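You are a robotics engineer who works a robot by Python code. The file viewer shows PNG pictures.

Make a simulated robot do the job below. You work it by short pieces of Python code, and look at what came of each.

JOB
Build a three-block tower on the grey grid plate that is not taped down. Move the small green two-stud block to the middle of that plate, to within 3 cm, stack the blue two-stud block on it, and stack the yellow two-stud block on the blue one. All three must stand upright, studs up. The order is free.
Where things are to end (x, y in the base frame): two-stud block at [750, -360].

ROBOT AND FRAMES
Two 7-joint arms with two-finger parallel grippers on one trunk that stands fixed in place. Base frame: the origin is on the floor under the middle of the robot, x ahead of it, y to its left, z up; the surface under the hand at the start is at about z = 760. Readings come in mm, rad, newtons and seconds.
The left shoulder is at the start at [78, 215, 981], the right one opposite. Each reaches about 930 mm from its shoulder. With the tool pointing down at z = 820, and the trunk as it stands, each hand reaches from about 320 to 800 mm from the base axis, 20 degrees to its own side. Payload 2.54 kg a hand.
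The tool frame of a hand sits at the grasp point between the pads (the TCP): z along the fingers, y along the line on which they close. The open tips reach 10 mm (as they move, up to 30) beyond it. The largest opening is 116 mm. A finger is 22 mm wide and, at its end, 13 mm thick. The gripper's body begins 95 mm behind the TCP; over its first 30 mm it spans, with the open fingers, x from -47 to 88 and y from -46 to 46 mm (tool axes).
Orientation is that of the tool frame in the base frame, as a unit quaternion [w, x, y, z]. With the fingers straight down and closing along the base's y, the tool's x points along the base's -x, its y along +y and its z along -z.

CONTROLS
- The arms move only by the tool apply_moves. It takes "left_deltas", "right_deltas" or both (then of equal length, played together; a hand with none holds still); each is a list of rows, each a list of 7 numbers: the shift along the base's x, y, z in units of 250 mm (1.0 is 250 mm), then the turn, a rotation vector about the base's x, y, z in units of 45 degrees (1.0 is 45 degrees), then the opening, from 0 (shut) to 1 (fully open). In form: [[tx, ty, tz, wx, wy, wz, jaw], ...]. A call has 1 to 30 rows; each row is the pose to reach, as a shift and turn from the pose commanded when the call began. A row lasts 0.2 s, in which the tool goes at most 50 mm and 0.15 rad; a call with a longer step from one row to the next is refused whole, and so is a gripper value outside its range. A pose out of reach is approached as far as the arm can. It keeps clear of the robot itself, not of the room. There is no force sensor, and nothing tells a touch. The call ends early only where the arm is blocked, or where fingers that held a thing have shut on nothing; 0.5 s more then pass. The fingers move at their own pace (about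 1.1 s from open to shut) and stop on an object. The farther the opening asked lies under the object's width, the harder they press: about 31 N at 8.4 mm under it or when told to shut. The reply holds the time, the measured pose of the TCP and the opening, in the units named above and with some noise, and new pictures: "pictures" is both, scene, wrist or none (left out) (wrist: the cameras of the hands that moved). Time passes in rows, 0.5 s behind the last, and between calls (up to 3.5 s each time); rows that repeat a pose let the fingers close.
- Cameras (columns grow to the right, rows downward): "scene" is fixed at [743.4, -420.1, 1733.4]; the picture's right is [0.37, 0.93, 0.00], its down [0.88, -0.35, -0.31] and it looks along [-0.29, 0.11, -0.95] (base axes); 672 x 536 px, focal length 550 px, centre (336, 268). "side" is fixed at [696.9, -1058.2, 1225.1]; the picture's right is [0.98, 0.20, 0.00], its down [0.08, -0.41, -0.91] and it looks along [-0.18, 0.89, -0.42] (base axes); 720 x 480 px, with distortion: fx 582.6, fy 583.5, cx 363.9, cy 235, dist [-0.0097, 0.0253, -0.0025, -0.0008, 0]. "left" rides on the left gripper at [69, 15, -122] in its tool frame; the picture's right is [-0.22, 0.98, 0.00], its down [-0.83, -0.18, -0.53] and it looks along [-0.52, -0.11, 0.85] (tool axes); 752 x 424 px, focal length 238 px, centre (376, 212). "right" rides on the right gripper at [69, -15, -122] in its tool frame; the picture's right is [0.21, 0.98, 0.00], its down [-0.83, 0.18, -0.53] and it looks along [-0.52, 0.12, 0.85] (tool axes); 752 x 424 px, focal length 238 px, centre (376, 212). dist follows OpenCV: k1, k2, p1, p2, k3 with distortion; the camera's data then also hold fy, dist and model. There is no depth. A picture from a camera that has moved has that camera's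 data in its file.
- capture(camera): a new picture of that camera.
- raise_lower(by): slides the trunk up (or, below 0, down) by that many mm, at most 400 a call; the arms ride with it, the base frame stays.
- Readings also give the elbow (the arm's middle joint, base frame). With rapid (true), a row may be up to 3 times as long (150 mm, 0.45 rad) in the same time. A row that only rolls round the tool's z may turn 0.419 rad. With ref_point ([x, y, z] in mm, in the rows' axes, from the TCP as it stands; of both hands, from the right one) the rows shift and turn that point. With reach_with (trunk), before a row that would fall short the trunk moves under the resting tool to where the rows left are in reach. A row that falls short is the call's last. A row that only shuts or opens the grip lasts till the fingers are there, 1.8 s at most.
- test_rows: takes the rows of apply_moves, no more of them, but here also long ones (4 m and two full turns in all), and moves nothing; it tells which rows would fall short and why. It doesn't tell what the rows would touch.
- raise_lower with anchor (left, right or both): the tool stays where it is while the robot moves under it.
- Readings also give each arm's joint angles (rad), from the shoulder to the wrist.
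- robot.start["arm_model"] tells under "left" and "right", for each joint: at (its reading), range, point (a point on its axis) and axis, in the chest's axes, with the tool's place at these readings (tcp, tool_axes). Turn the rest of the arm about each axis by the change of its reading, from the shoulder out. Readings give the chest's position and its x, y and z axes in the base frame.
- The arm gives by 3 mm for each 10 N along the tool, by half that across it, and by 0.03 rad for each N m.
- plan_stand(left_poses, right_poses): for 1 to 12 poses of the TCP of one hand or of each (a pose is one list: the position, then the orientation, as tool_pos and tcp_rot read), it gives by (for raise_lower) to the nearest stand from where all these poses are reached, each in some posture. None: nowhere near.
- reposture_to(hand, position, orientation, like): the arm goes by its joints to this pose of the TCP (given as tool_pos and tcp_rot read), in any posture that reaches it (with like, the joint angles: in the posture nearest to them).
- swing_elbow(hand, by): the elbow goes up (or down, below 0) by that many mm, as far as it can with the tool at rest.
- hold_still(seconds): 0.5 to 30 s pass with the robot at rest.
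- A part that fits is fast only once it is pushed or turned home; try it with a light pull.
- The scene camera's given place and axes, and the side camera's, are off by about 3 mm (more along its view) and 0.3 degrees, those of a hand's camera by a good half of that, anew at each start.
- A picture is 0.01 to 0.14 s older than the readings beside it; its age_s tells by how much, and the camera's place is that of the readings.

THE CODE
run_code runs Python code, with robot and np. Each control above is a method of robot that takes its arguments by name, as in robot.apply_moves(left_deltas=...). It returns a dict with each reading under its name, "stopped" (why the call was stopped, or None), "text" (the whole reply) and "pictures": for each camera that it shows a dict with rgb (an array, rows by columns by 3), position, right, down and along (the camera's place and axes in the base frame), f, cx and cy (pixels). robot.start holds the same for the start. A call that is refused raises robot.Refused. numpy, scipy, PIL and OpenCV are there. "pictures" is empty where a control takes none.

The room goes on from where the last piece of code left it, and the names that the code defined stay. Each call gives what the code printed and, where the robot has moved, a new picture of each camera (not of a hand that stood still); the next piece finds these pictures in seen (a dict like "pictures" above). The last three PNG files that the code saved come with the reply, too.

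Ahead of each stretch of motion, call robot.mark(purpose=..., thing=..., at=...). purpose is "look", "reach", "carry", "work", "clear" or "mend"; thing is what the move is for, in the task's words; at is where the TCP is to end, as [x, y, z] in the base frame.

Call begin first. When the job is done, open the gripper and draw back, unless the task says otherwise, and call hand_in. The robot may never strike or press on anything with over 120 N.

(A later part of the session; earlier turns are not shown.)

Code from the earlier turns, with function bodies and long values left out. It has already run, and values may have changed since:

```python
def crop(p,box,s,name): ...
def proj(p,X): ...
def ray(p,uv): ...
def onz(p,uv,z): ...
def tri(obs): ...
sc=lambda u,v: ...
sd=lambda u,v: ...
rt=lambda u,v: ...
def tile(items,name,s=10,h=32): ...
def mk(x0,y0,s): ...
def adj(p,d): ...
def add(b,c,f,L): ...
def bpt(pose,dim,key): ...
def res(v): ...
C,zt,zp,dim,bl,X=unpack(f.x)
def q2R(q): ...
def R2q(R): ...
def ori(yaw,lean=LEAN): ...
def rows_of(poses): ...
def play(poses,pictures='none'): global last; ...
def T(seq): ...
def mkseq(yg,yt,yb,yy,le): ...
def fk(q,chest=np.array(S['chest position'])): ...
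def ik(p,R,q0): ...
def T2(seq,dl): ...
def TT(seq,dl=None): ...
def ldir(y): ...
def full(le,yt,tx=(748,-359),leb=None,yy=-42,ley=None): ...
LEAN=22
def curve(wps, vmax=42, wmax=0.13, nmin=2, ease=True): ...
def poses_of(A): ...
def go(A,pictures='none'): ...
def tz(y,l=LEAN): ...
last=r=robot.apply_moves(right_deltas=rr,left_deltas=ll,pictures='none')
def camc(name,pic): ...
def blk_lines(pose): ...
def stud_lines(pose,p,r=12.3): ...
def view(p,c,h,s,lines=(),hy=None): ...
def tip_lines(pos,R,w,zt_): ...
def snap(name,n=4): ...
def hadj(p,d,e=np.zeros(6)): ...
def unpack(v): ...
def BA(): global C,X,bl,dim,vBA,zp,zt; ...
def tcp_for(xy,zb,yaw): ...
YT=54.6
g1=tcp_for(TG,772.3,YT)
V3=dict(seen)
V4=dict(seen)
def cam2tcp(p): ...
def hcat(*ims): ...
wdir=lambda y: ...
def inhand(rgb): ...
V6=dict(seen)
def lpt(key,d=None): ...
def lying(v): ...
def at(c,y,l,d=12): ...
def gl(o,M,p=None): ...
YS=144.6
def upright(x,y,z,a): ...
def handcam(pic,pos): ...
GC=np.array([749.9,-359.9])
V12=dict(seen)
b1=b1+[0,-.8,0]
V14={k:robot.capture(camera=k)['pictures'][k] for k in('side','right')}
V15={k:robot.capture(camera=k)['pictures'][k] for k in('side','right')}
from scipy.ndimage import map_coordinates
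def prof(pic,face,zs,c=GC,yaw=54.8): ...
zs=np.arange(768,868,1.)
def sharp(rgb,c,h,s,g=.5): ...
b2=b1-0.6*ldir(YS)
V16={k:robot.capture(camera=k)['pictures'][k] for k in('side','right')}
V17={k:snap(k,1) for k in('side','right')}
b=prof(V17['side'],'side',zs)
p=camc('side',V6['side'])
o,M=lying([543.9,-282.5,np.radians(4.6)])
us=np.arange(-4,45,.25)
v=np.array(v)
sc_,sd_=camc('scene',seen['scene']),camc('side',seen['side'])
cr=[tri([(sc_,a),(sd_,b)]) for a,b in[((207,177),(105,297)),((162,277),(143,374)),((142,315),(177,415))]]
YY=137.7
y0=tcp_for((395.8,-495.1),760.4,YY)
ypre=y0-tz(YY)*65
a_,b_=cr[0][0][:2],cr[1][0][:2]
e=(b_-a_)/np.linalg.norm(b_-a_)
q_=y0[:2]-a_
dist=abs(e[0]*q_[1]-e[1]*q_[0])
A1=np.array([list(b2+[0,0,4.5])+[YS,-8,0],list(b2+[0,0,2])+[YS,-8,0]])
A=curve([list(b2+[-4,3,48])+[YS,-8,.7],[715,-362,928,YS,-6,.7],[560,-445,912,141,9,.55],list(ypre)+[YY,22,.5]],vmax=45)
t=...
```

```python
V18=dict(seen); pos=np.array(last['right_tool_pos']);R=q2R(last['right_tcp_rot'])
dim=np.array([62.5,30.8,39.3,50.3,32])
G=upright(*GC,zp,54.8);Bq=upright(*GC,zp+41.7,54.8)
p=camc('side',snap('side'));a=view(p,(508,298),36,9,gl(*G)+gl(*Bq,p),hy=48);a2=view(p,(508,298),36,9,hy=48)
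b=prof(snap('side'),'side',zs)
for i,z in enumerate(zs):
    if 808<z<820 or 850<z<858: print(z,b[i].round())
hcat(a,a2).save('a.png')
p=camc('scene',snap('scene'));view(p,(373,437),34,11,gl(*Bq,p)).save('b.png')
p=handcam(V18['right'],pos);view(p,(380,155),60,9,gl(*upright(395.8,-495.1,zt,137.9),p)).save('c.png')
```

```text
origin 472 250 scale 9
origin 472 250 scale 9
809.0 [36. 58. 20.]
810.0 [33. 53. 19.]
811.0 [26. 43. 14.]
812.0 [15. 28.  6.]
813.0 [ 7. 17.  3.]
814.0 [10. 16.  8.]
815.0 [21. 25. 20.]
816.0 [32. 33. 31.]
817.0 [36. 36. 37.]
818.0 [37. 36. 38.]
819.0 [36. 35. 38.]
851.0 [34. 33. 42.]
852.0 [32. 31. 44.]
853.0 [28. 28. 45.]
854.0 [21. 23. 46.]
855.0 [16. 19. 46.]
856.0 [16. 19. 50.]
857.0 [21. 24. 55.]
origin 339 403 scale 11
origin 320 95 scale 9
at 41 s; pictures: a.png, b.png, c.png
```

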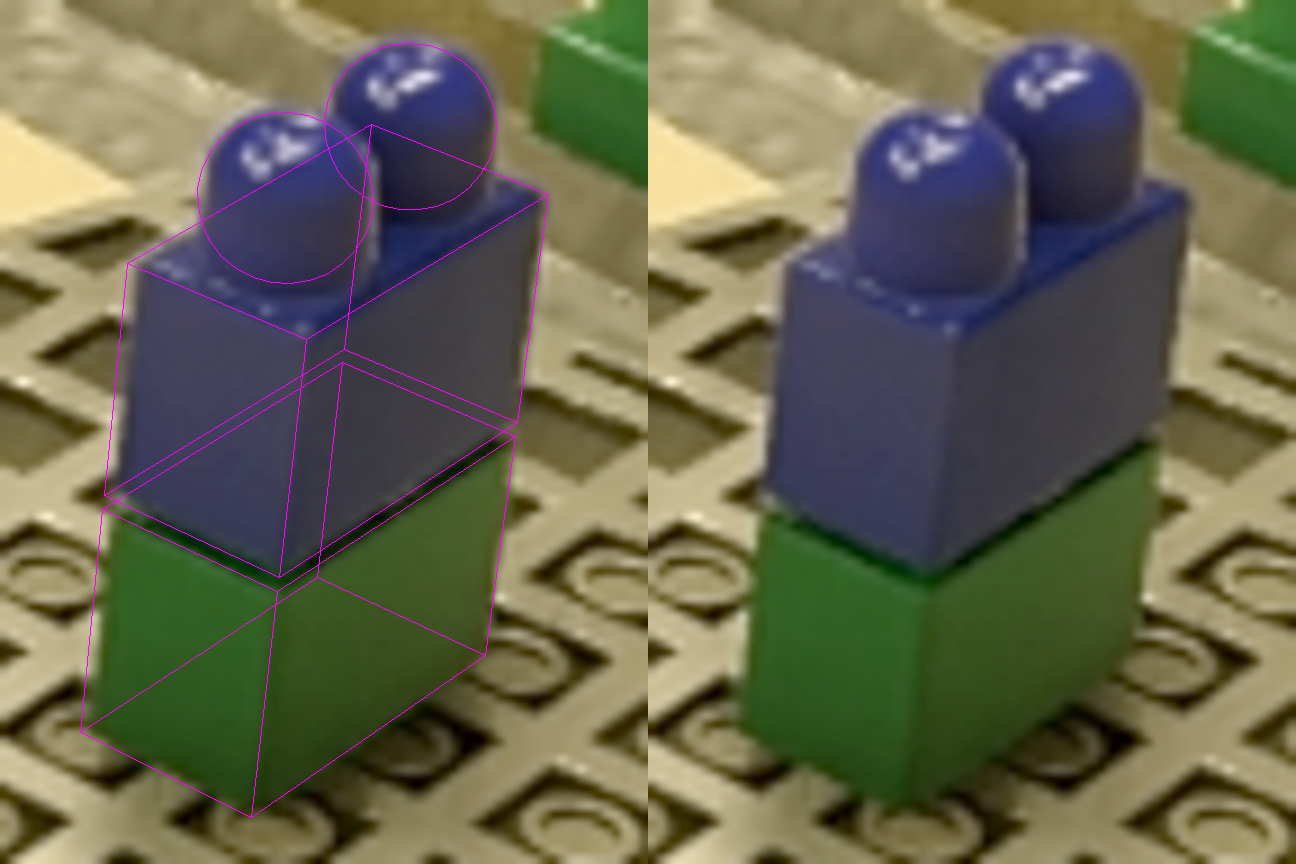

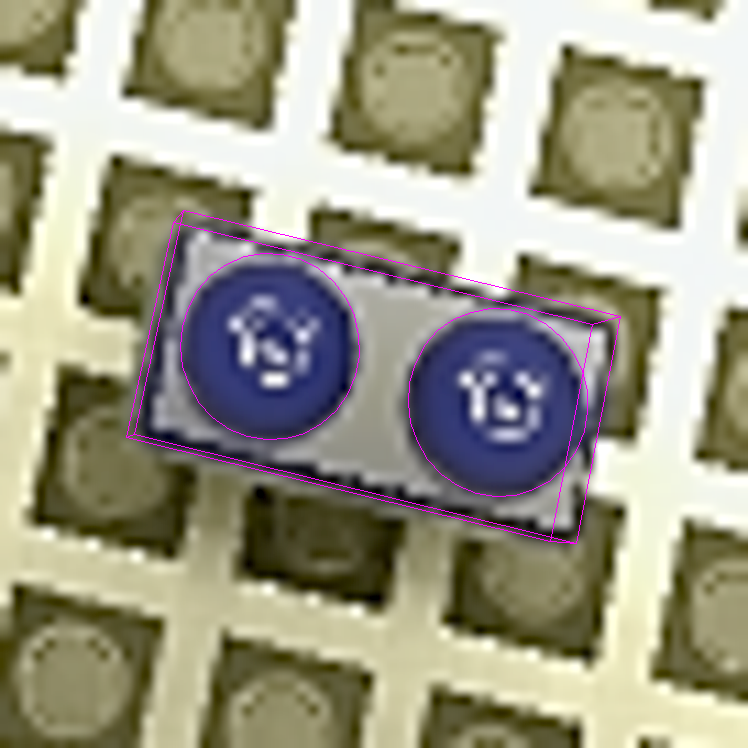

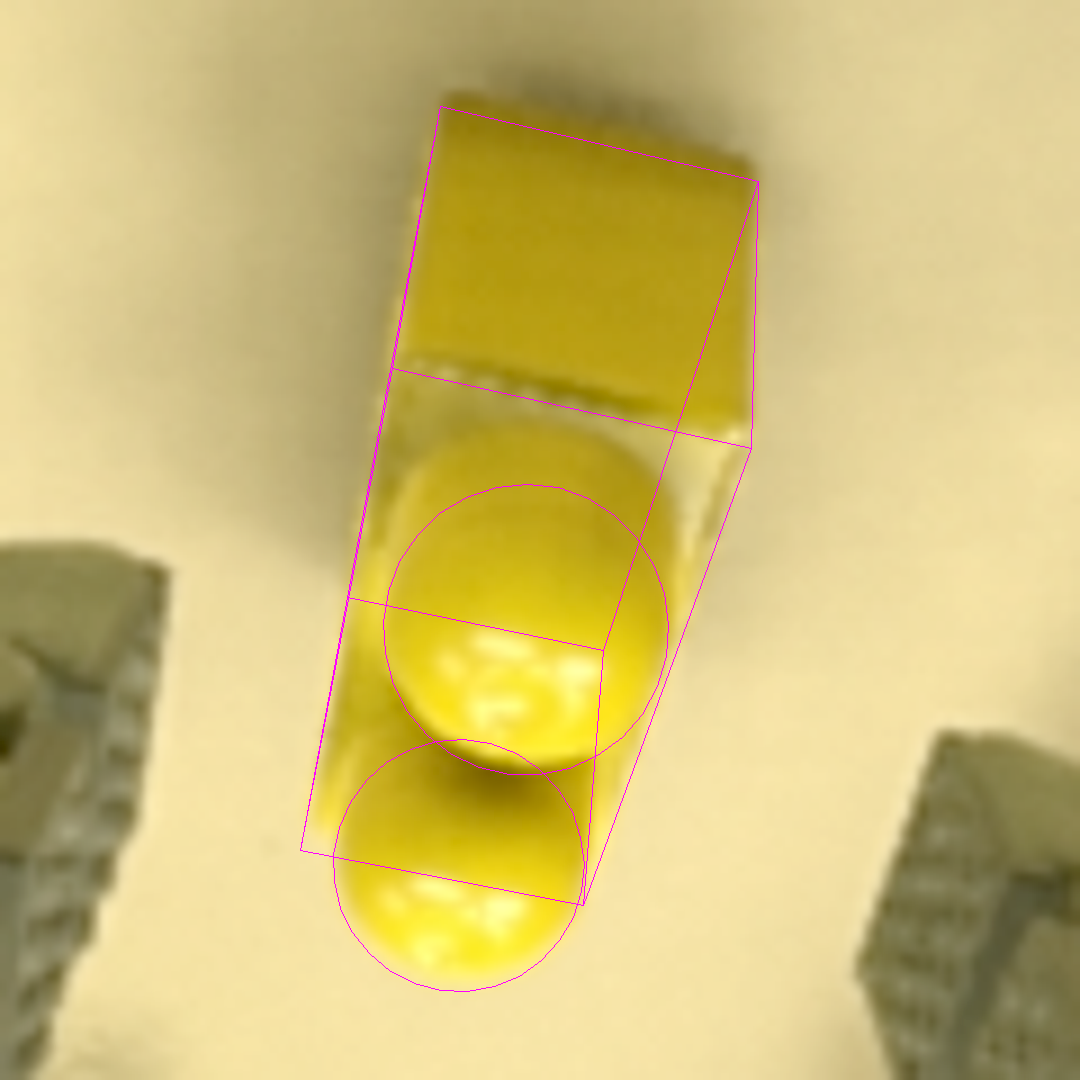

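```python
y0=y0+[0,0,-.5]
A=curve([list(y0)+[YY,LEAN,.5]],vmax=25)
A=np.vstack([A,list(y0)+[YY,LEAN,0]])
robot.mark(purpose='reach',thing='yellow two-stud block',at=[float(x) for x in y0])
r=go(A)
V19={k:snap(k,1) for k in('side','right')}
hcat(inhand(V3['right']['rgb']),inhand(V19['right']['rgb'])).save('a.png')
```

```text
stopped None t 42.6 pos [400.5, -501.5, 798.4] err [-0.48 -1.69 -0.5 ] rot err [0.24 0.14 0.24] w 31.1 q [2.152, 0.101, 2.108, 1.553, 0.684, 1.419, -0.513]
[[ 492.8 -563.5  885.8]]
origin 343 118 scale 8
origin 343 118 scale 8
at 43 s; pictures: scene, right, side, a.png
```

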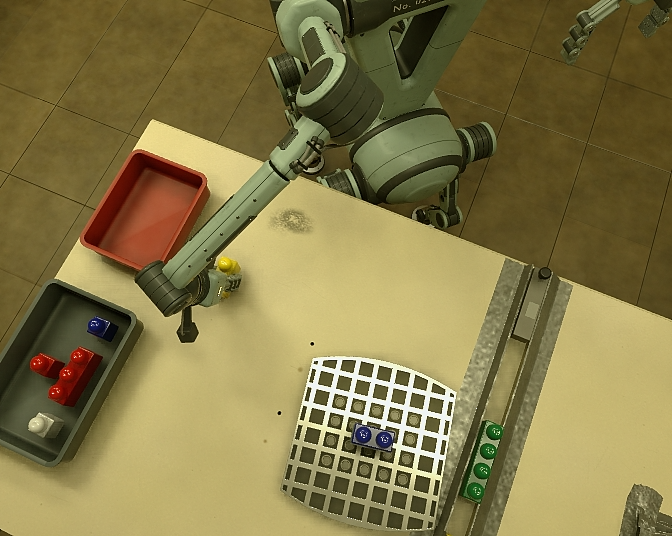

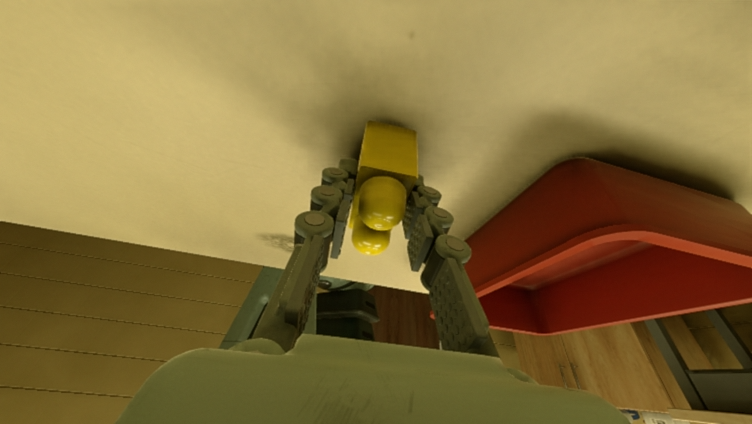

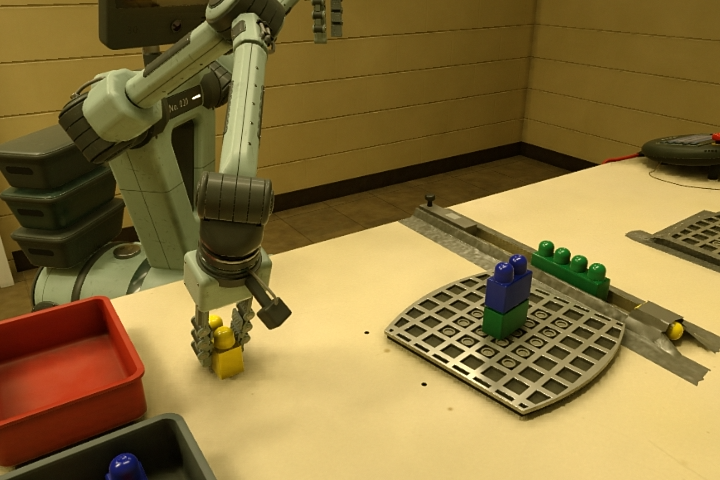

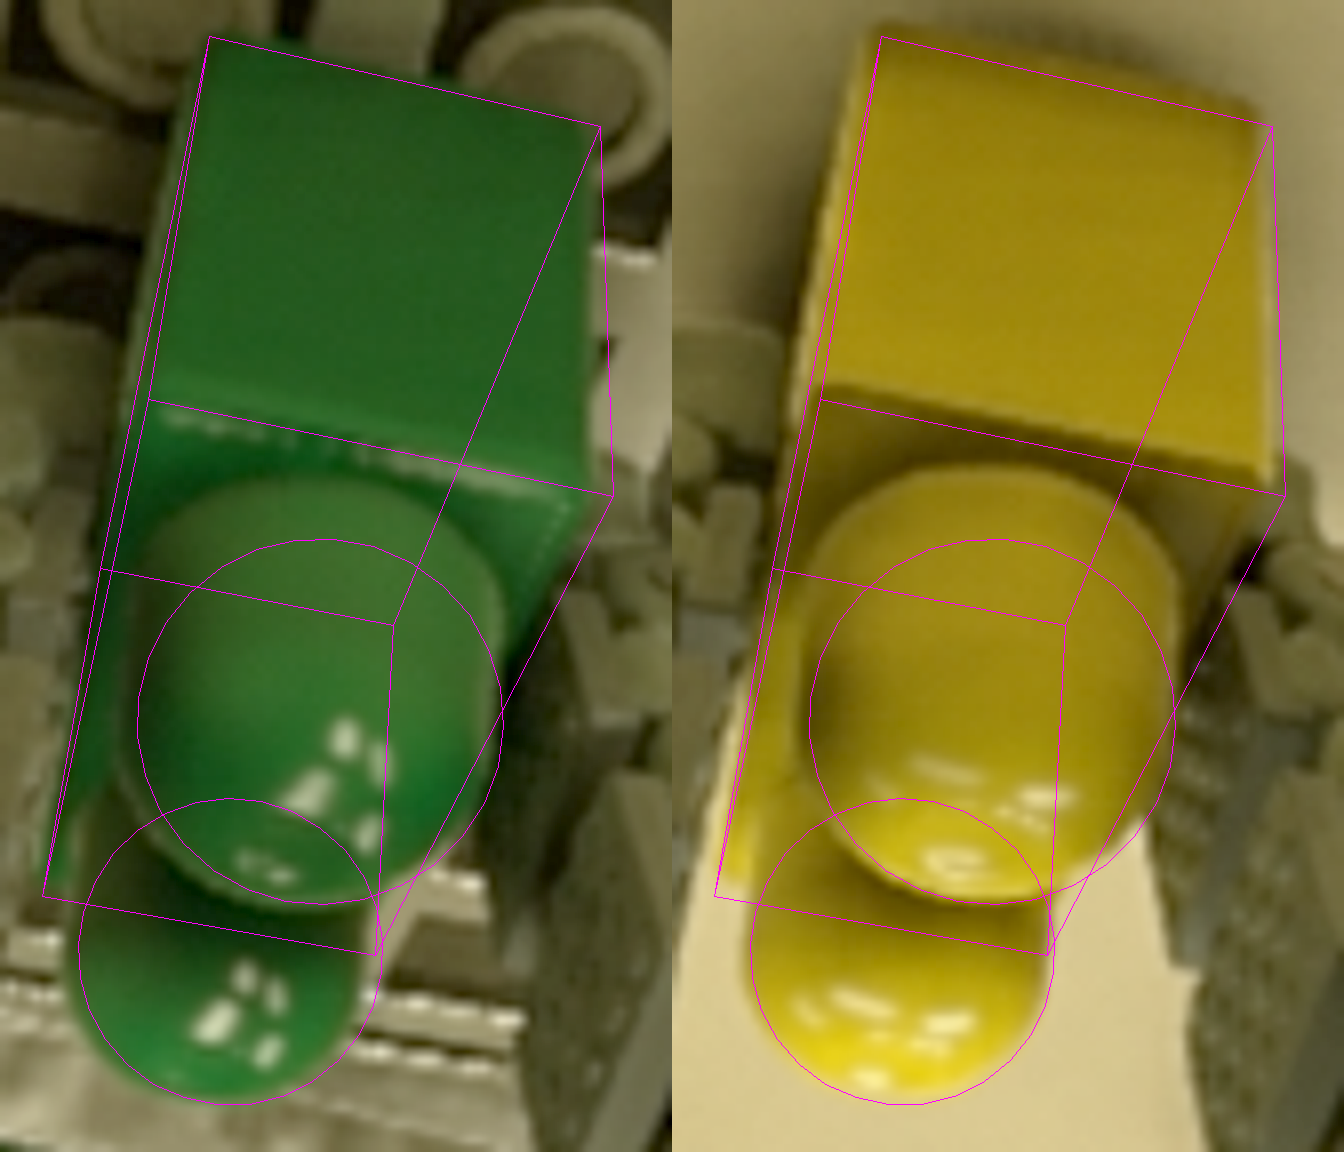

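```python
y1=g1+1.0*ldir(YT)+[-.2,.3,83.5]; yov=y1+[0,0,31]
A=curve([list(y0+[5,2,26])+[YY-1,LEAN,0],[530,-475,858,108,LEAN,0],[655,-425,917,76,LEAN,0],[725,-379,934,58,LEAN,0],list(yov)+[YT,LEAN,0]],vmax=32,wmax=.12)
print(A)
t=TT(poses_of(np.vstack([A,list(y1-[0,0,10])+[YT,LEAN,0]])));print(t)
assert 'every row' in t
robot.mark(purpose='carry',thing='yellow two-stud block',at=[float(x) for x in y1])
r=go(A)
V20={k:snap(k,1) for k in('side','right')};pos=np.array(r['right_tool_pos'])
Yq=upright(*GC,zp+83.5+31,54.8)
p=camc('side',V20['side']);view(p,(510,272),40,9,gl(*Bq,p)+gl(*Yq,p),hy=62).save('a.png')
p=handcam(V20['right'],pos);view(p,(388,160),55,6,gl(*Bq)+gl(*Yq,p),hy=105).save('b.png')
```

```text
[[ 402.89 -498.89  814.59  137.34   22.      0.  ]
 [ 418.43 -495.    834.28  133.99   22.      0.  ]
 [ 448.14 -490.09  842.31  127.24   22.      0.  ]
 [ 477.58 -485.34  847.07  120.43   22.      0.  ]
 [ 506.56 -480.16  851.97  113.62   22.      0.  ]
 [ 534.86 -473.73  859.74  106.81   22.      0.  ]
 [ 562.15 -465.45  871.74  100.     22.      0.  ]
 [ 588.71 -455.62  885.74   93.2    22.      0.  ]
 [ 614.82 -444.45  899.78   86.41   22.      0.  ]
 [ 641.01 -432.02  911.98   79.61   22.      0.  ]
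 [ 667.03 -418.31  920.88   72.8    22.      0.  ]
 [ 691.57 -402.2   928.62   65.99   22.      0.  ]
 [ 717.13 -384.27  933.64   59.6    22.      0.  ]
 [ 736.61 -371.42  930.92   56.01   22.      0.  ]
 [ 746.32 -365.09  925.8    54.6    22.      0.  ]]
every row is in reach
stopped None t 46.1 pos [746.7, -364.1, 923.3] err [ 0.38  0.99 -2.5 ] rot err [0.13 0.13 0.03] w 31.1 q [1.969, 0.108, 2.114, 0.539, 1.262, 1.613, 1.651]
[[ 695.9 -464.9 1012.4]]
origin 470 210 scale 9
origin 333 55 scale 6
at 46 s; pictures: scene, right, side, a.png, b.png
```

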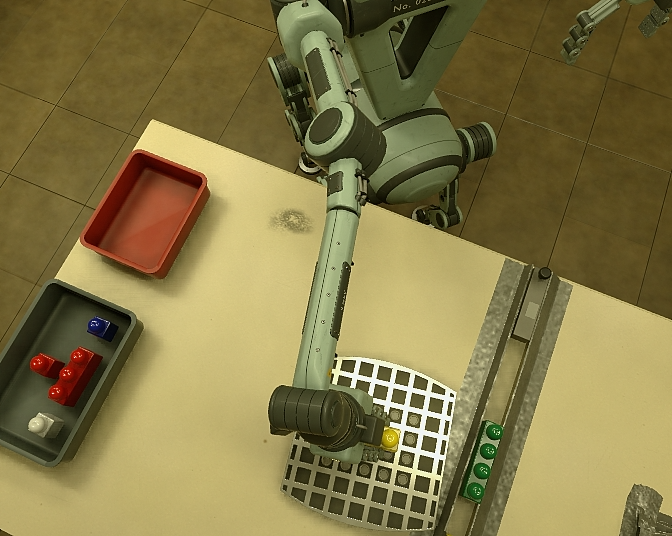

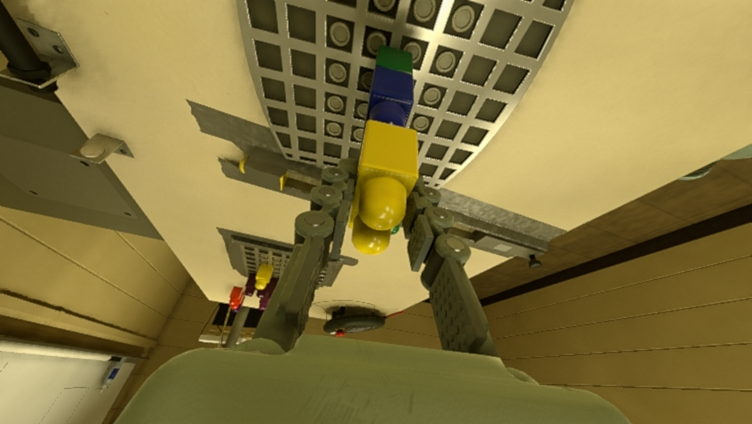

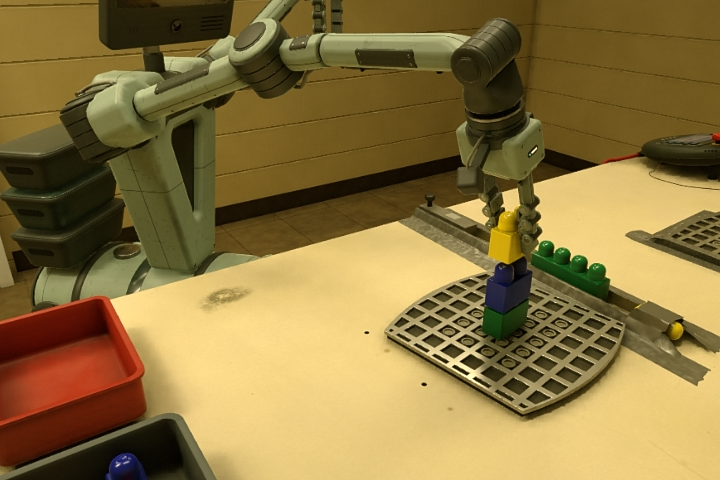

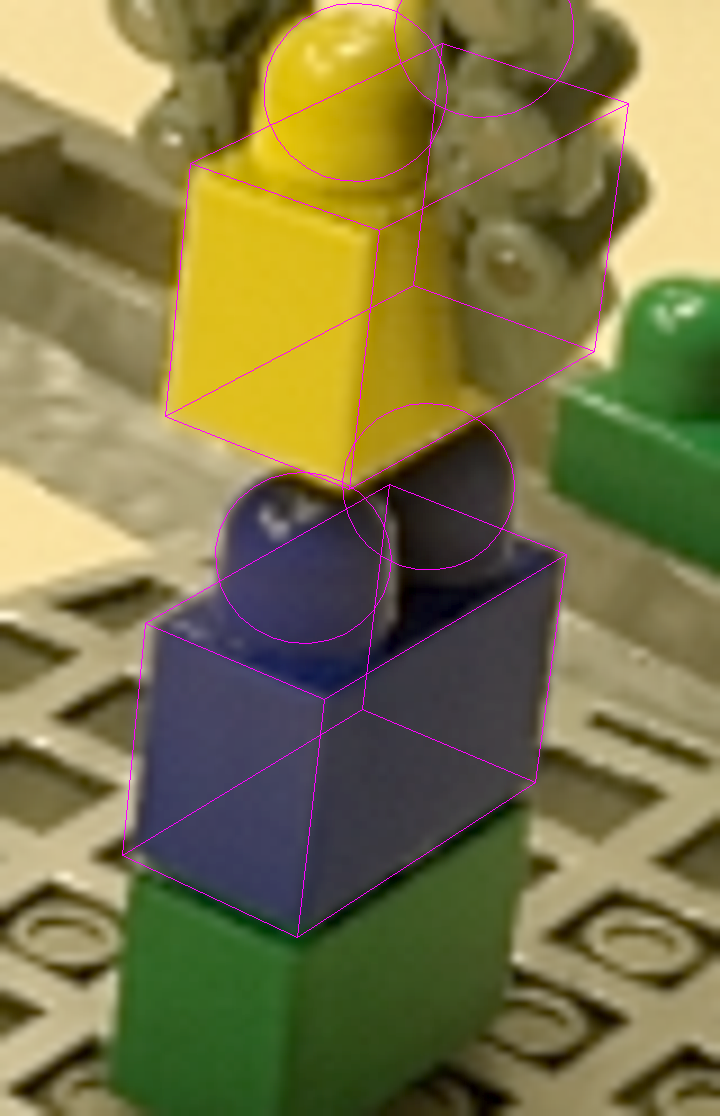

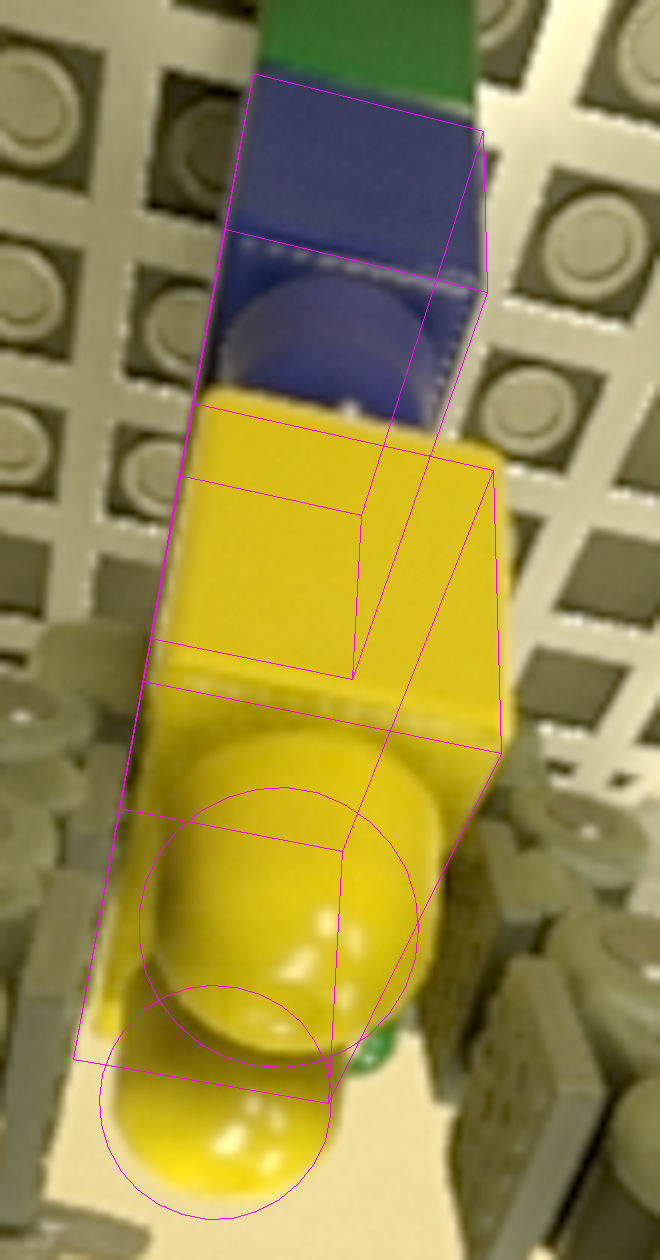

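```python
y1=y1-1.2*wdir(YT)-0.2*ldir(YT); YT2=54.8
robot.mark(purpose='work',thing='yellow two-stud block',at=[float(x) for x in y1])
A=np.array([list(y1+[0,0,h]+.17*max(0,-h)*ldir(YT))+[YT2,LEAN,0] for h in (26,19,12,6,1,-4,-8)])
r=go(A);print(y1)
V21={k:snap(k,1) for k in('side','right')};pos=np.array(r['right_tool_pos'])
Yq=upright(*GC,zp+83.5,54.8)
p=camc('side',V21['side']);hcat(view(p,(510,285),36,9,gl(*Bq)+gl(*Yq,p),hy=60),view(p,(510,285),36,9,hy=60)).save('a.png')
p=handcam(V21['right'],pos);view(p,(388,155),55,6,hy=105).save('b.png')
```

```text
stopped None t 47.9 pos [746.3, -365.4, 892.0] err [-1.67 -0.56  5.2 ] rot err [-0.09 -0.24 -0.15] w 31.1 q [1.943, 0.077, 2.119, 0.628, 1.279, 1.553, 1.587]
[ 747.19 -365.95  894.8 ]
[[ 695.5 -464.1  979.9]]
origin 474 225 scale 9
origin 474 225 scale 9
origin 333 50 scale 6
at 48 s; pictures: scene, right, side, a.png, b.png
```

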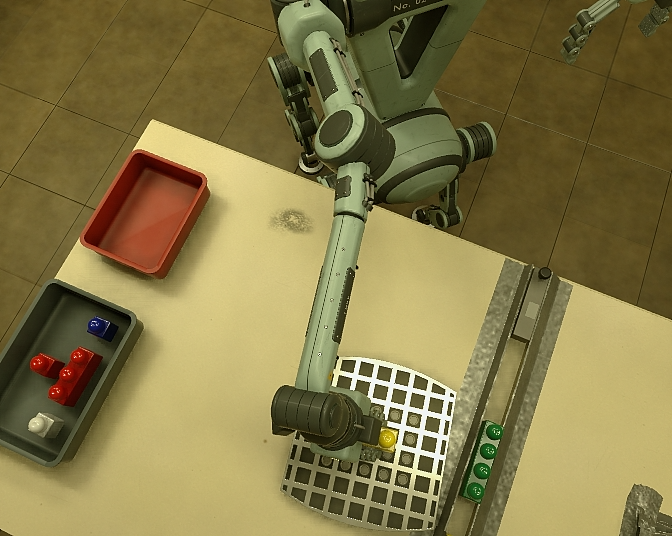

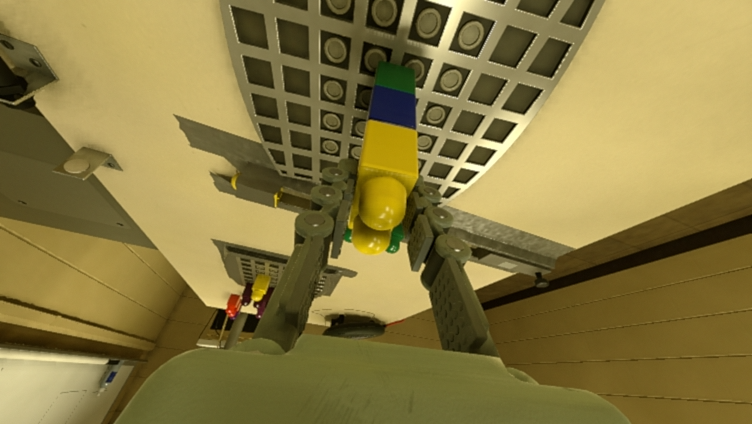

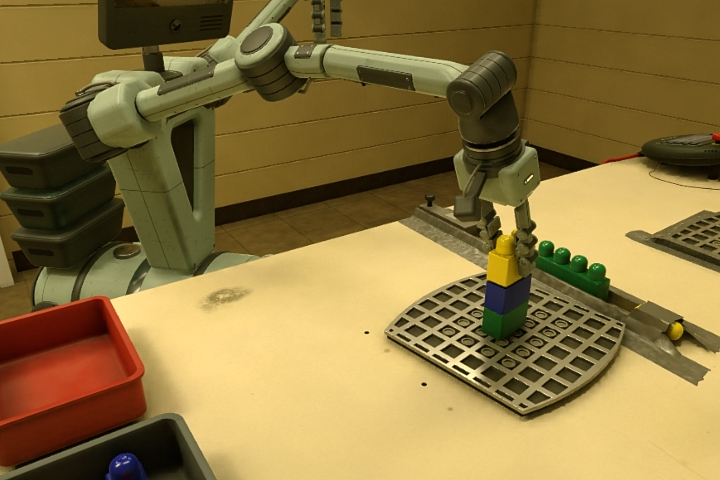

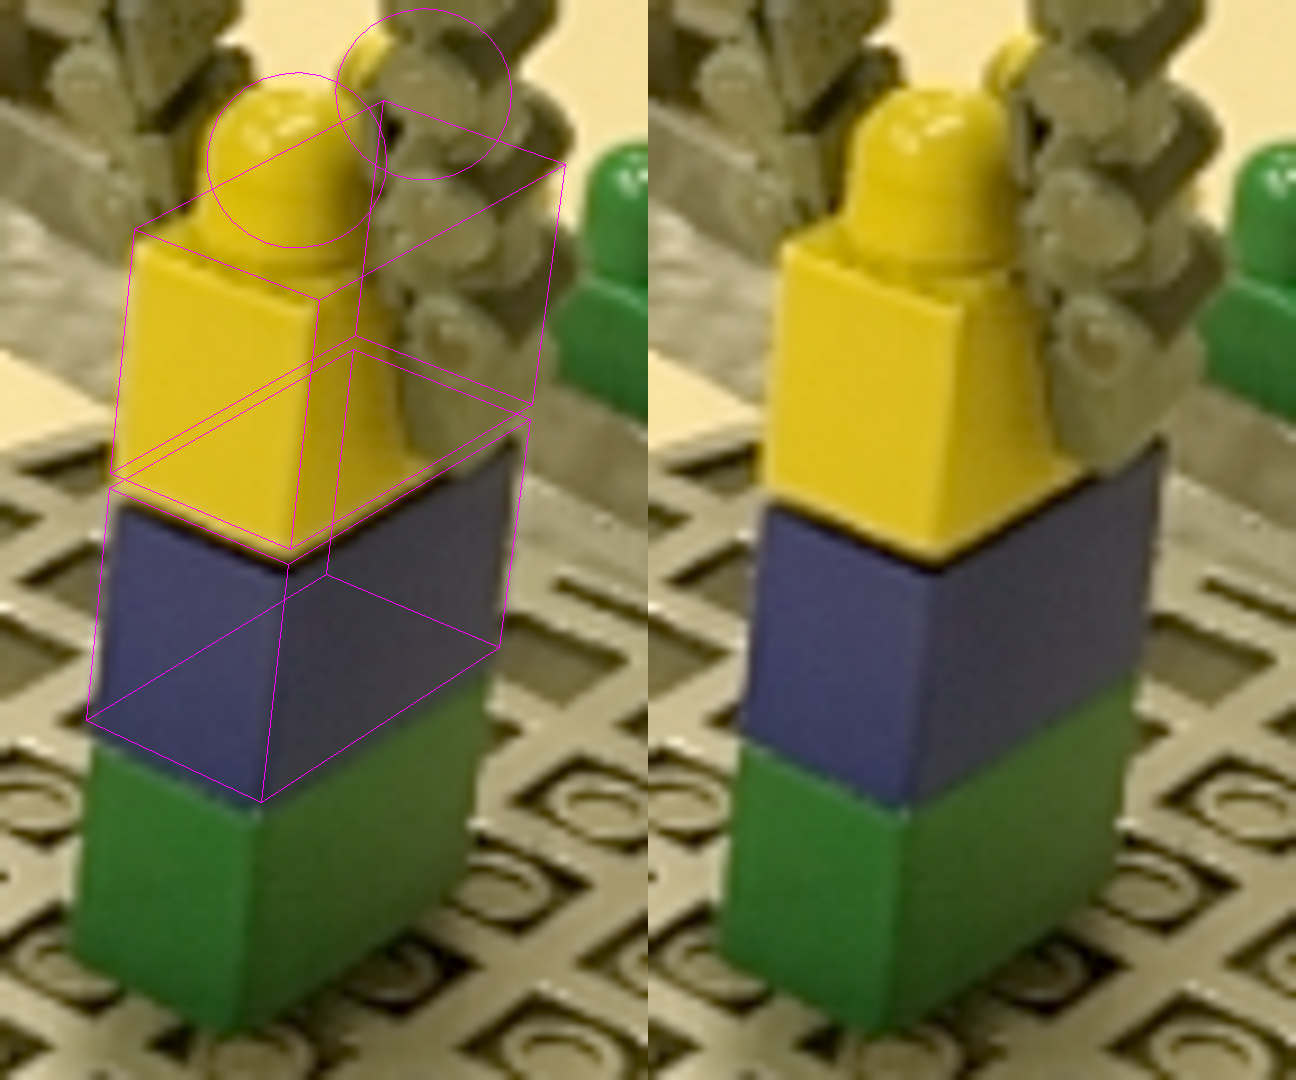

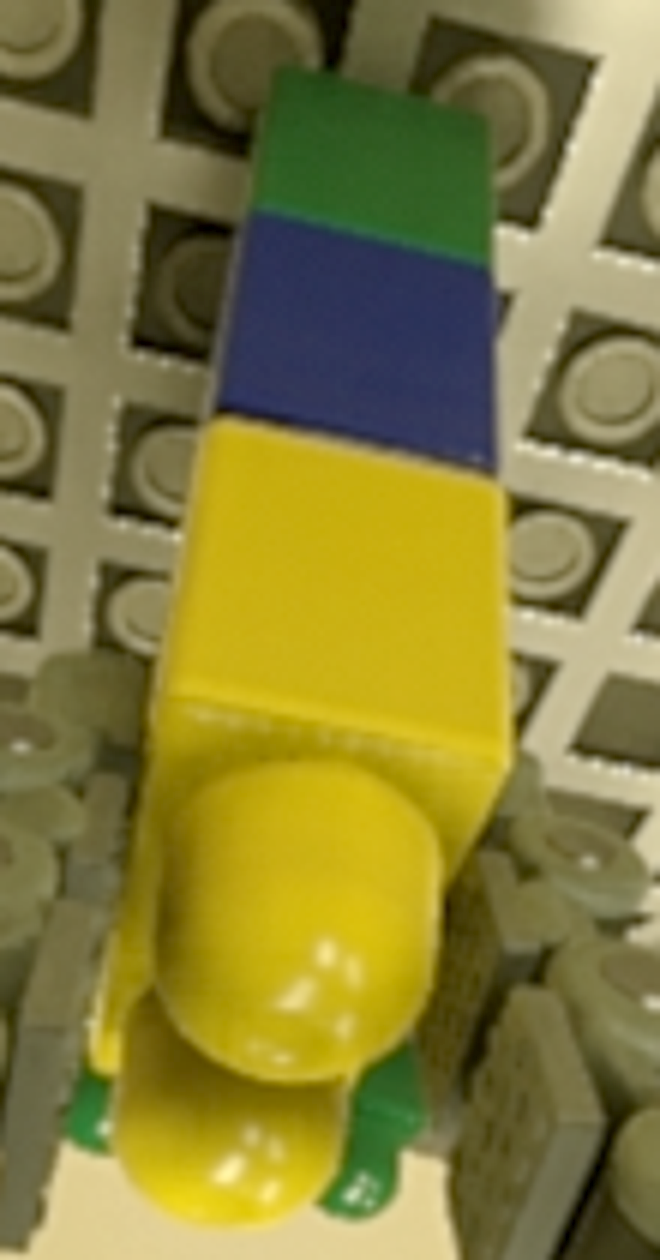

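```python
A=np.array([list(y1+[0,0,h]+.17*max(0,-h)*ldir(YT))+[YT2,LEAN,0] for h in (-10.5,-13)])
r=go(A)
def look():
    V={k:snap(k,1) for k in('side','right')}
    p=camc('side',V['side']);hcat(view(p,(510,285),36,9,hy=60),view(V['right'],(388,140),50,6,hy=90)).save('a.png');return V
V22=look()
```

```text
stopped None t 48.4 pos [746.4, -365.2, 891.9] err [-2.07 -1.05 10.1 ] rot err [-0.14 -0.39 -0.18] w 31.1 q [1.939, 0.079, 2.119, 0.621, 1.281, 1.552, 1.588]
[[ 695.6 -463.9  979.8]]
origin 474 225 scale 9
origin 338 50 scale 6
at 48 s; pictures: scene, side, a.png
```

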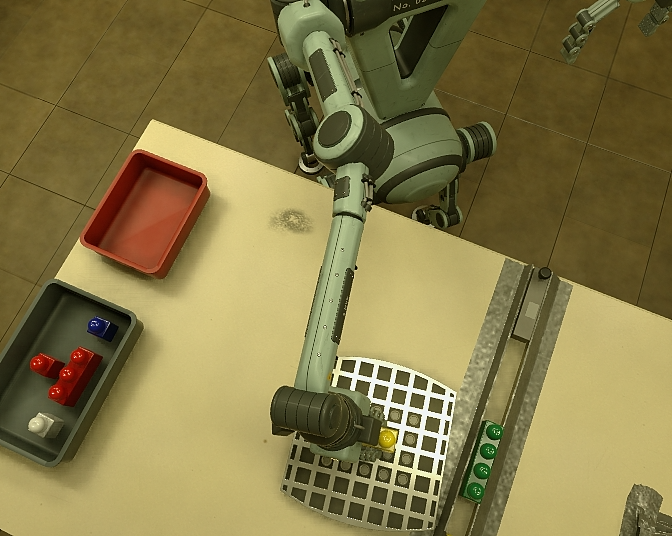

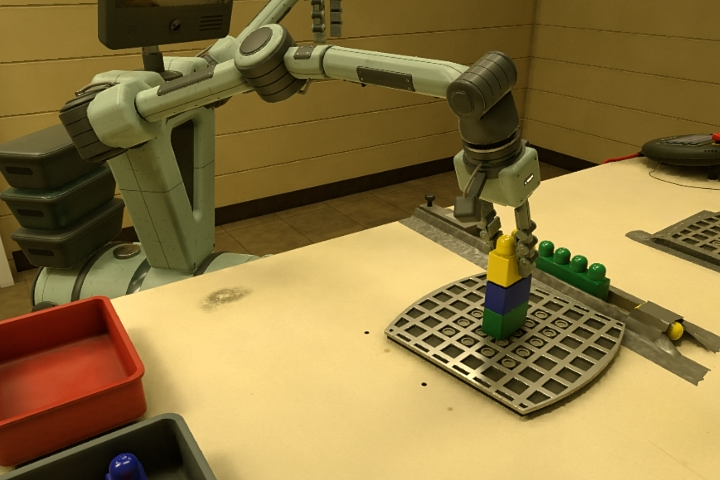

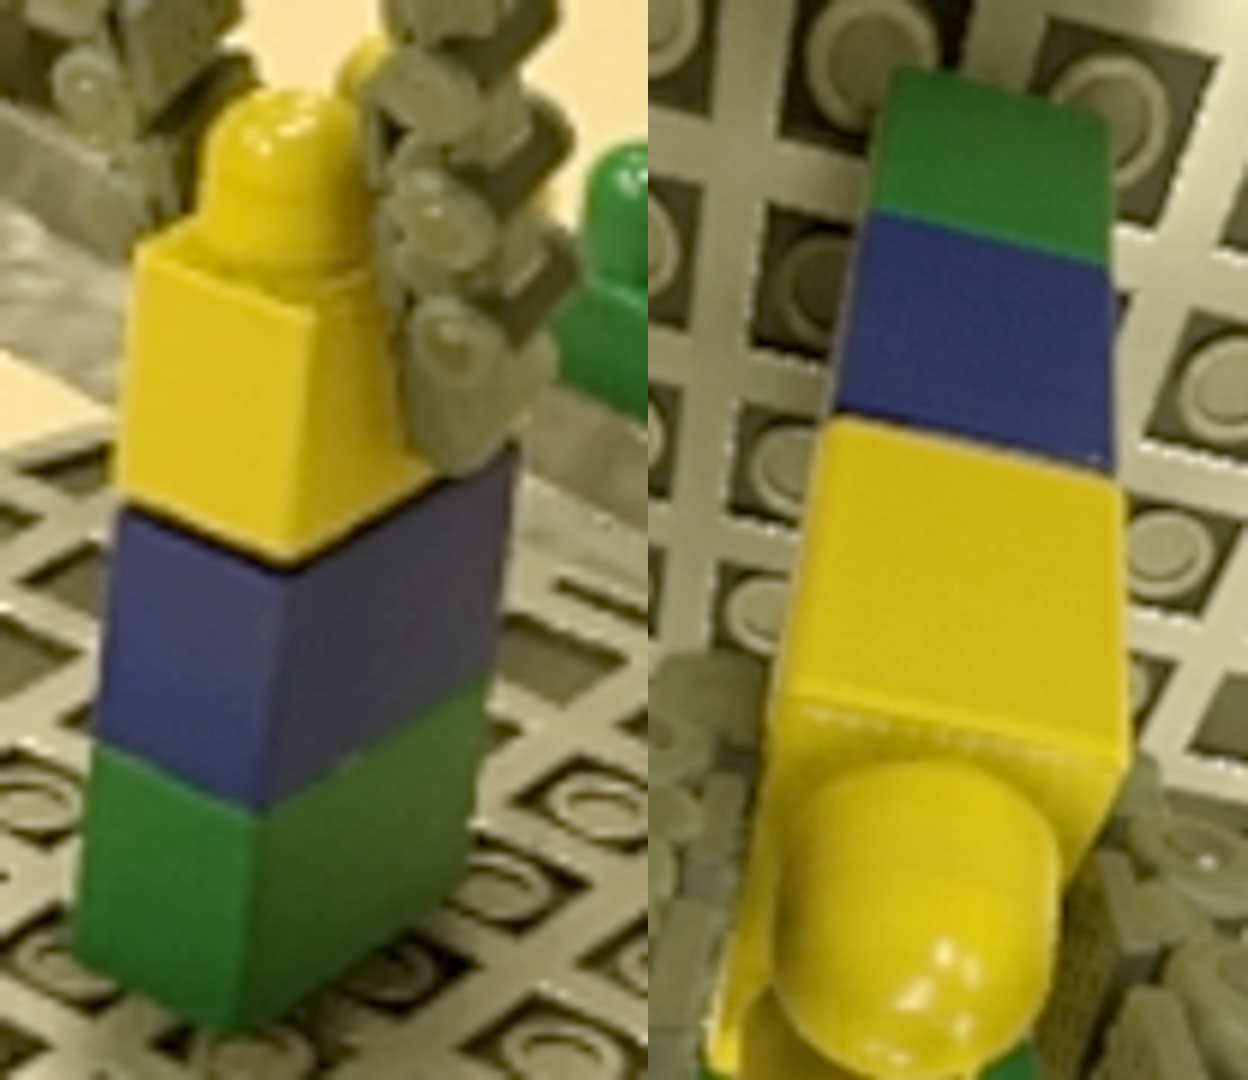

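```python
def hprof(p,z0,z1,ts,axis,off,ch):
    out=[]
    for t in ts:
        uv=proj(p,[np.array([*GC,z])+off+t*axis for z in np.linspace(z0,z1,50)])-.5
        im=np.array(p['rgb'],float)
        out.append([map_coordinates(im[:,:,k],[uv[:,1],uv[:,0]],order=1).mean() for k in range(3)])
    return np.array(out)
def edge(ts,v,c,h=3.5):
    g=np.linalg.norm(np.gradient(v,axis=0),axis=1);m=abs(ts-c)<h;g=np.clip(g[m]-.5*g[m].max(),0,None);return (ts[m]*g).sum()/g.sum()
l_,w_=ldir(54.8),wdir(54.8);ex=np.array([1.,0,0]);ts=np.arange(-6,6,.2)
for nm,V in[('green alone',V4),('blue over',V12),('press1',V14),('pull1',V15),('press2',V16),('pull2',V17),('released',V18),('yellow over',V20),('yellow on',V21),('more',V22)]:
    p=camc('side',V['side']);row=[]
    for z0,z1 in[(780,806),(824,848),(862,888)]:
        row.append([edge(ts,hprof(p,z0,z1,ts,ex,a*30.5*l_+b*14.7*w_,0),0) for a,b in[(-1,1),(-1,-1),(1,-1)]])
    print(nm.ljust(12),*np.array(row))
ts=np.arange(-22,22,.1)
for nm,V,ps in[('over',V20,[746.7,-364.1,923.3]),('on',V21,[746.3,-365.4,892.0]),('more',V22,[746.4,-365.2,891.9])]:
    p=handcam(V['right'],np.array(ps));row=[]
    for z0,z1 in[(778,790),(795,807),(820,832),(837,847)]+([(890,900),(905,918)] if nm=='over' else[(858,870),(875,887)]):
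        v=hprof(p,z0,z1,ts,w_,-30*l_,0);row.append((edge(ts,v,-15.3)+edge(ts,v,15.3))/2)
    v=np.mean([hprof(p,zp,zp,ts,w_,-d*l_,0) for d in(55,56,72,73)],0)
    print(nm,np.array(row),'rib',(edge(ts,v,-6,4)+edge(ts,v,2.5,4))/2)
```

```text
green alone  [-0.48 -0.48  0.14] [-2.89 -1.75 -0.62] [-1.05  0.85  0.97]
blue over    [-0.47 -0.41  0.15] [-2.76  0.73  0.12] [ 0.82 -0.76 -0.36]
press1       [ 0.06 -0.14  0.53] [ 1.58 -0.4   0.61] [ 1.86 -1.5   2.39]
pull1        [ 0.15 -0.12  0.81] [-1.36  0.06  0.65] [ 2.42 -1.07  3.24]
press2       [0.5  0.35 1.4 ] [-0.6   0.02  0.88] [ 2.07 -1.74  2.3 ]
pull2        [0.29 0.09 1.17] [-1.56 -0.13  1.07] [ 2.91 -1.89  2.63]
released     [0.24 0.01 1.13] [0.37 0.14 0.79] [-1.21 -1.83 -0.9 ]
yellow over  [ 0.23 -0.04  1.12] [0.36 0.19 0.79] [-0.98  0.03 -0.78]
yellow on    [-0.23 -0.2   0.57] [-0.14 -0.43  0.32] [-0.55 -0.52  3.19]
more         [-0.06 -0.26  0.6 ] [-0.05 -0.22  0.45] [-0.4  -0.27  3.32]
over [-0.17 -0.05  0.24 -0.36  1.37  0.9 ] rib -2.0197777617454022
on [0.09 0.76 0.31 0.68 0.77 0.96] rib -0.8247252200944821
more [-0.01  0.71  0.26  0.69  0.73  0.86] rib -0.4198127533133782
at 48 s; pictures: none, as the robot has not moved
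```

```python
def yrow(h,w,l,dy=0,j=0): return list(y1+[0,0,h]+(.17*max(0,-h-2.5)+l)*l_+w*w_)+[YT2+dy,LEAN,j]
A=np.array([yrow(*a) for a in[(-6,0,.3),(-2,-.2,.3),(-3.5,-.6,.3),(-4,-1.1,.8),(-4,-.3,1.1),(-4.5,.3,.2),(-4.5,-.4,-.8),(-5,-1.1,0),(-8,-.4,.2),(-11,-.4,.2)]])
robot.mark(purpose='work',thing='yellow two-stud block',at=[float(x) for x in y1-[0,0,5]])
r=go(A);V23=look()
```

```text
stopped None t 50.6 pos [746.6, -365.0, 892.0] err [-1.86 -0.16  8.2 ] rot err [-0.09 -0.24 -0.15] w 31.1 q [1.939, 0.079, 2.117, 0.623, 1.285, 1.553, 1.587]
[[ 695.8 -463.7  979.7]]
origin 474 225 scale 9
origin 338 50 scale 6
at 51 s; pictures: scene, side, a.png
```

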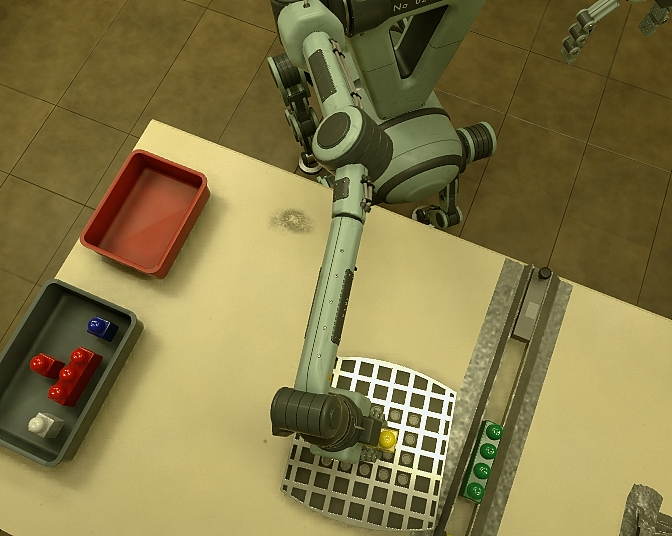

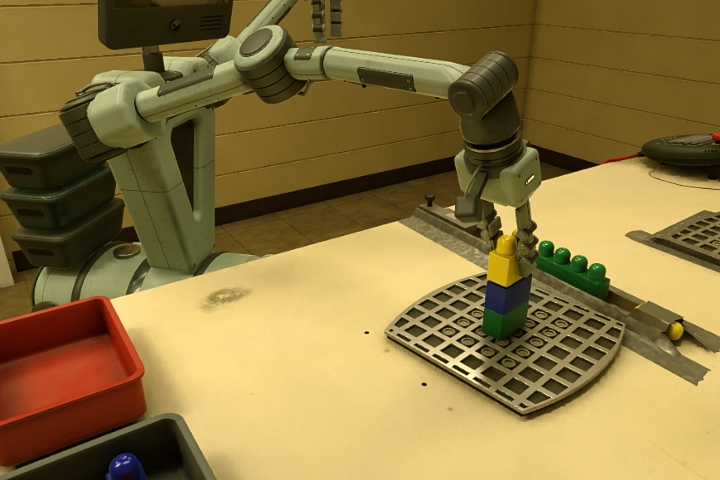

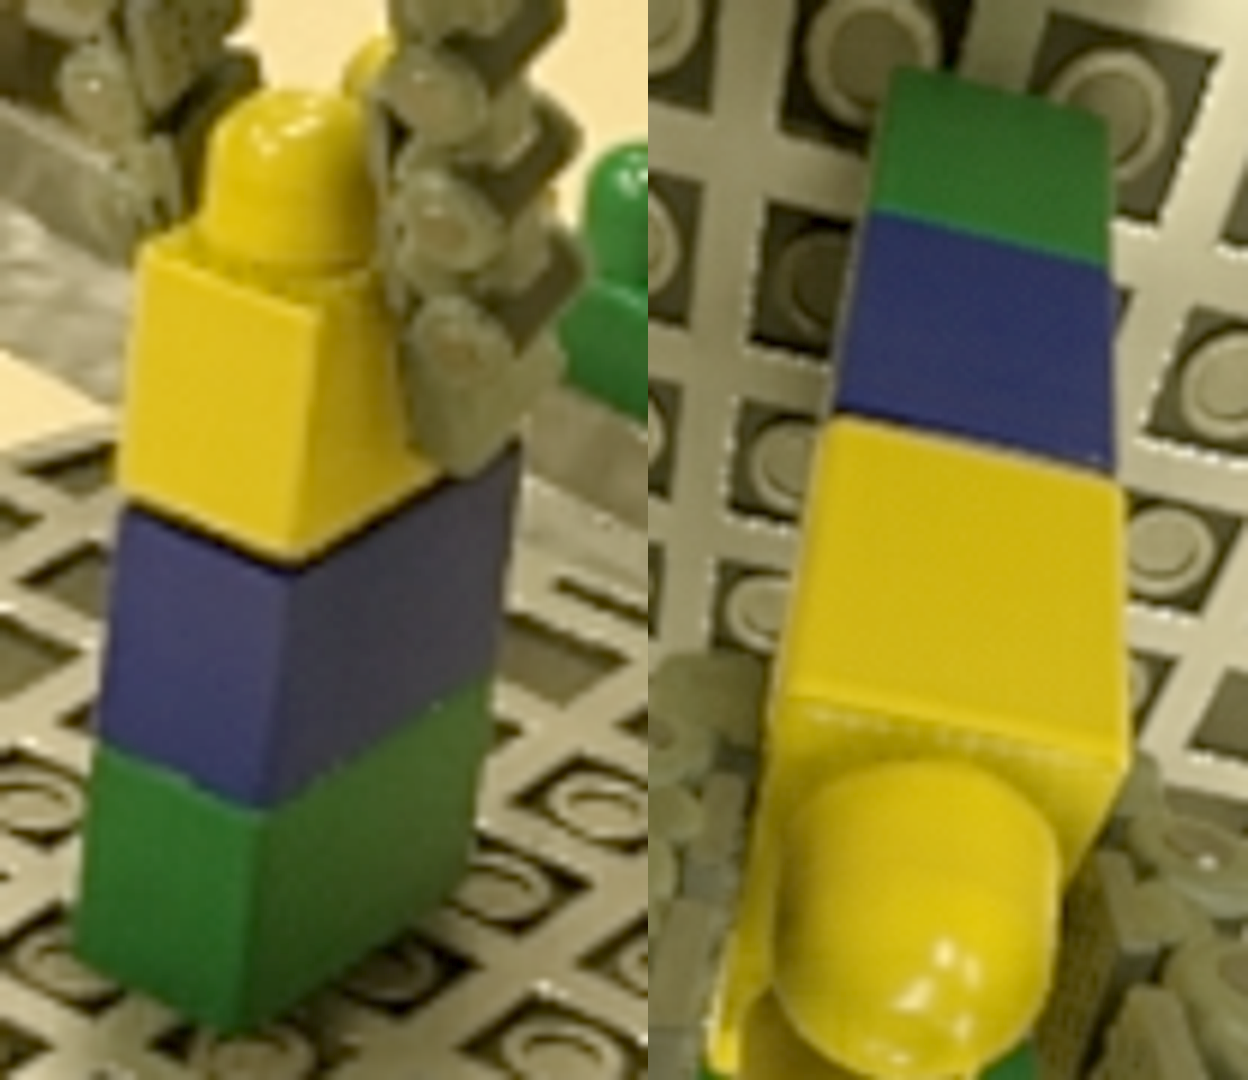

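```python
A=np.array([yrow(*a) for a in[(-4,-.4,.2),(2,-.4,.2)]])
robot.mark(purpose='work',thing='yellow two-stud block',at=[float(x) for x in A[-1,:3]])
r=go(A);V24=look()
pref=handcam(V22['right'],np.array([746.4,-365.2,891.9]))
def rel(V,dz=0):
    p=dict(pref);p['rgb']=V['right']['rgb'];p['position']=pref['position']+[0,0,dz]
    ts=np.arange(-22,22,.05);row=[]
    for z0,z1 in[(780,806),(818,846),(858+dz,885+dz)]:
        v=hprof(p,z0,z1,ts,w_,-30*l_,0);row+=[edge(ts,v,-15.3),edge(ts,v,15.3)]
    zz=np.arange(800,870,.05);v=[]
    for z in zz:
        uv=proj(p,[np.array([*GC,z])-31.3*l_+t*w_ for t in np.linspace(-10,10,30)])-.5
        v.append([map_coordinates(np.array(p['rgb'],float)[:,:,k],[uv[:,1],uv[:,0]],order=1).mean() for k in range(3)])
    v=np.array(v)
    return np.array(row),edge(zz,v,811),edge(zz,v,853+dz)
for V,dz in[(V21,0),(V22,0),(V23,0),(V24,4.5)]: print(rel(V,dz))
```

```text
stopped None t 51.5 pos [748.0, -366.6, 896.6] err [ 0.37 -0.58 -0.2 ] rot err [ 0.04  0.11 -0.34] w 31.1 q [1.941, 0.091, 2.112, 0.592, 1.281, 1.573, 1.609]
[[ 697.8 -464.8  983.8]]
origin 474 225 scale 9
origin 338 50 scale 6
(array([-15.55,  16.07, -15.43,  16.16, -15.2 ,  17.  ]), np.float64(808.2818285985535), np.float64(850.4541294949883))
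(array([-15.38,  16.11, -15.36,  16.19, -15.26,  17.  ]), np.float64(808.2452686772015), np.float64(850.4573708947329))
(array([-15.25,  16.04, -15.42,  16.21, -15.31,  16.98]), np.float64(808.2761177451595), np.float64(850.450226971924))
(array([-15.14,  16.18, -15.52,  16.55, -15.31,  17.01]), np.float64(808.2083632310763), np.float64(855.0389922212078))
at 51 s; pictures: scene, right, side, a.png
```

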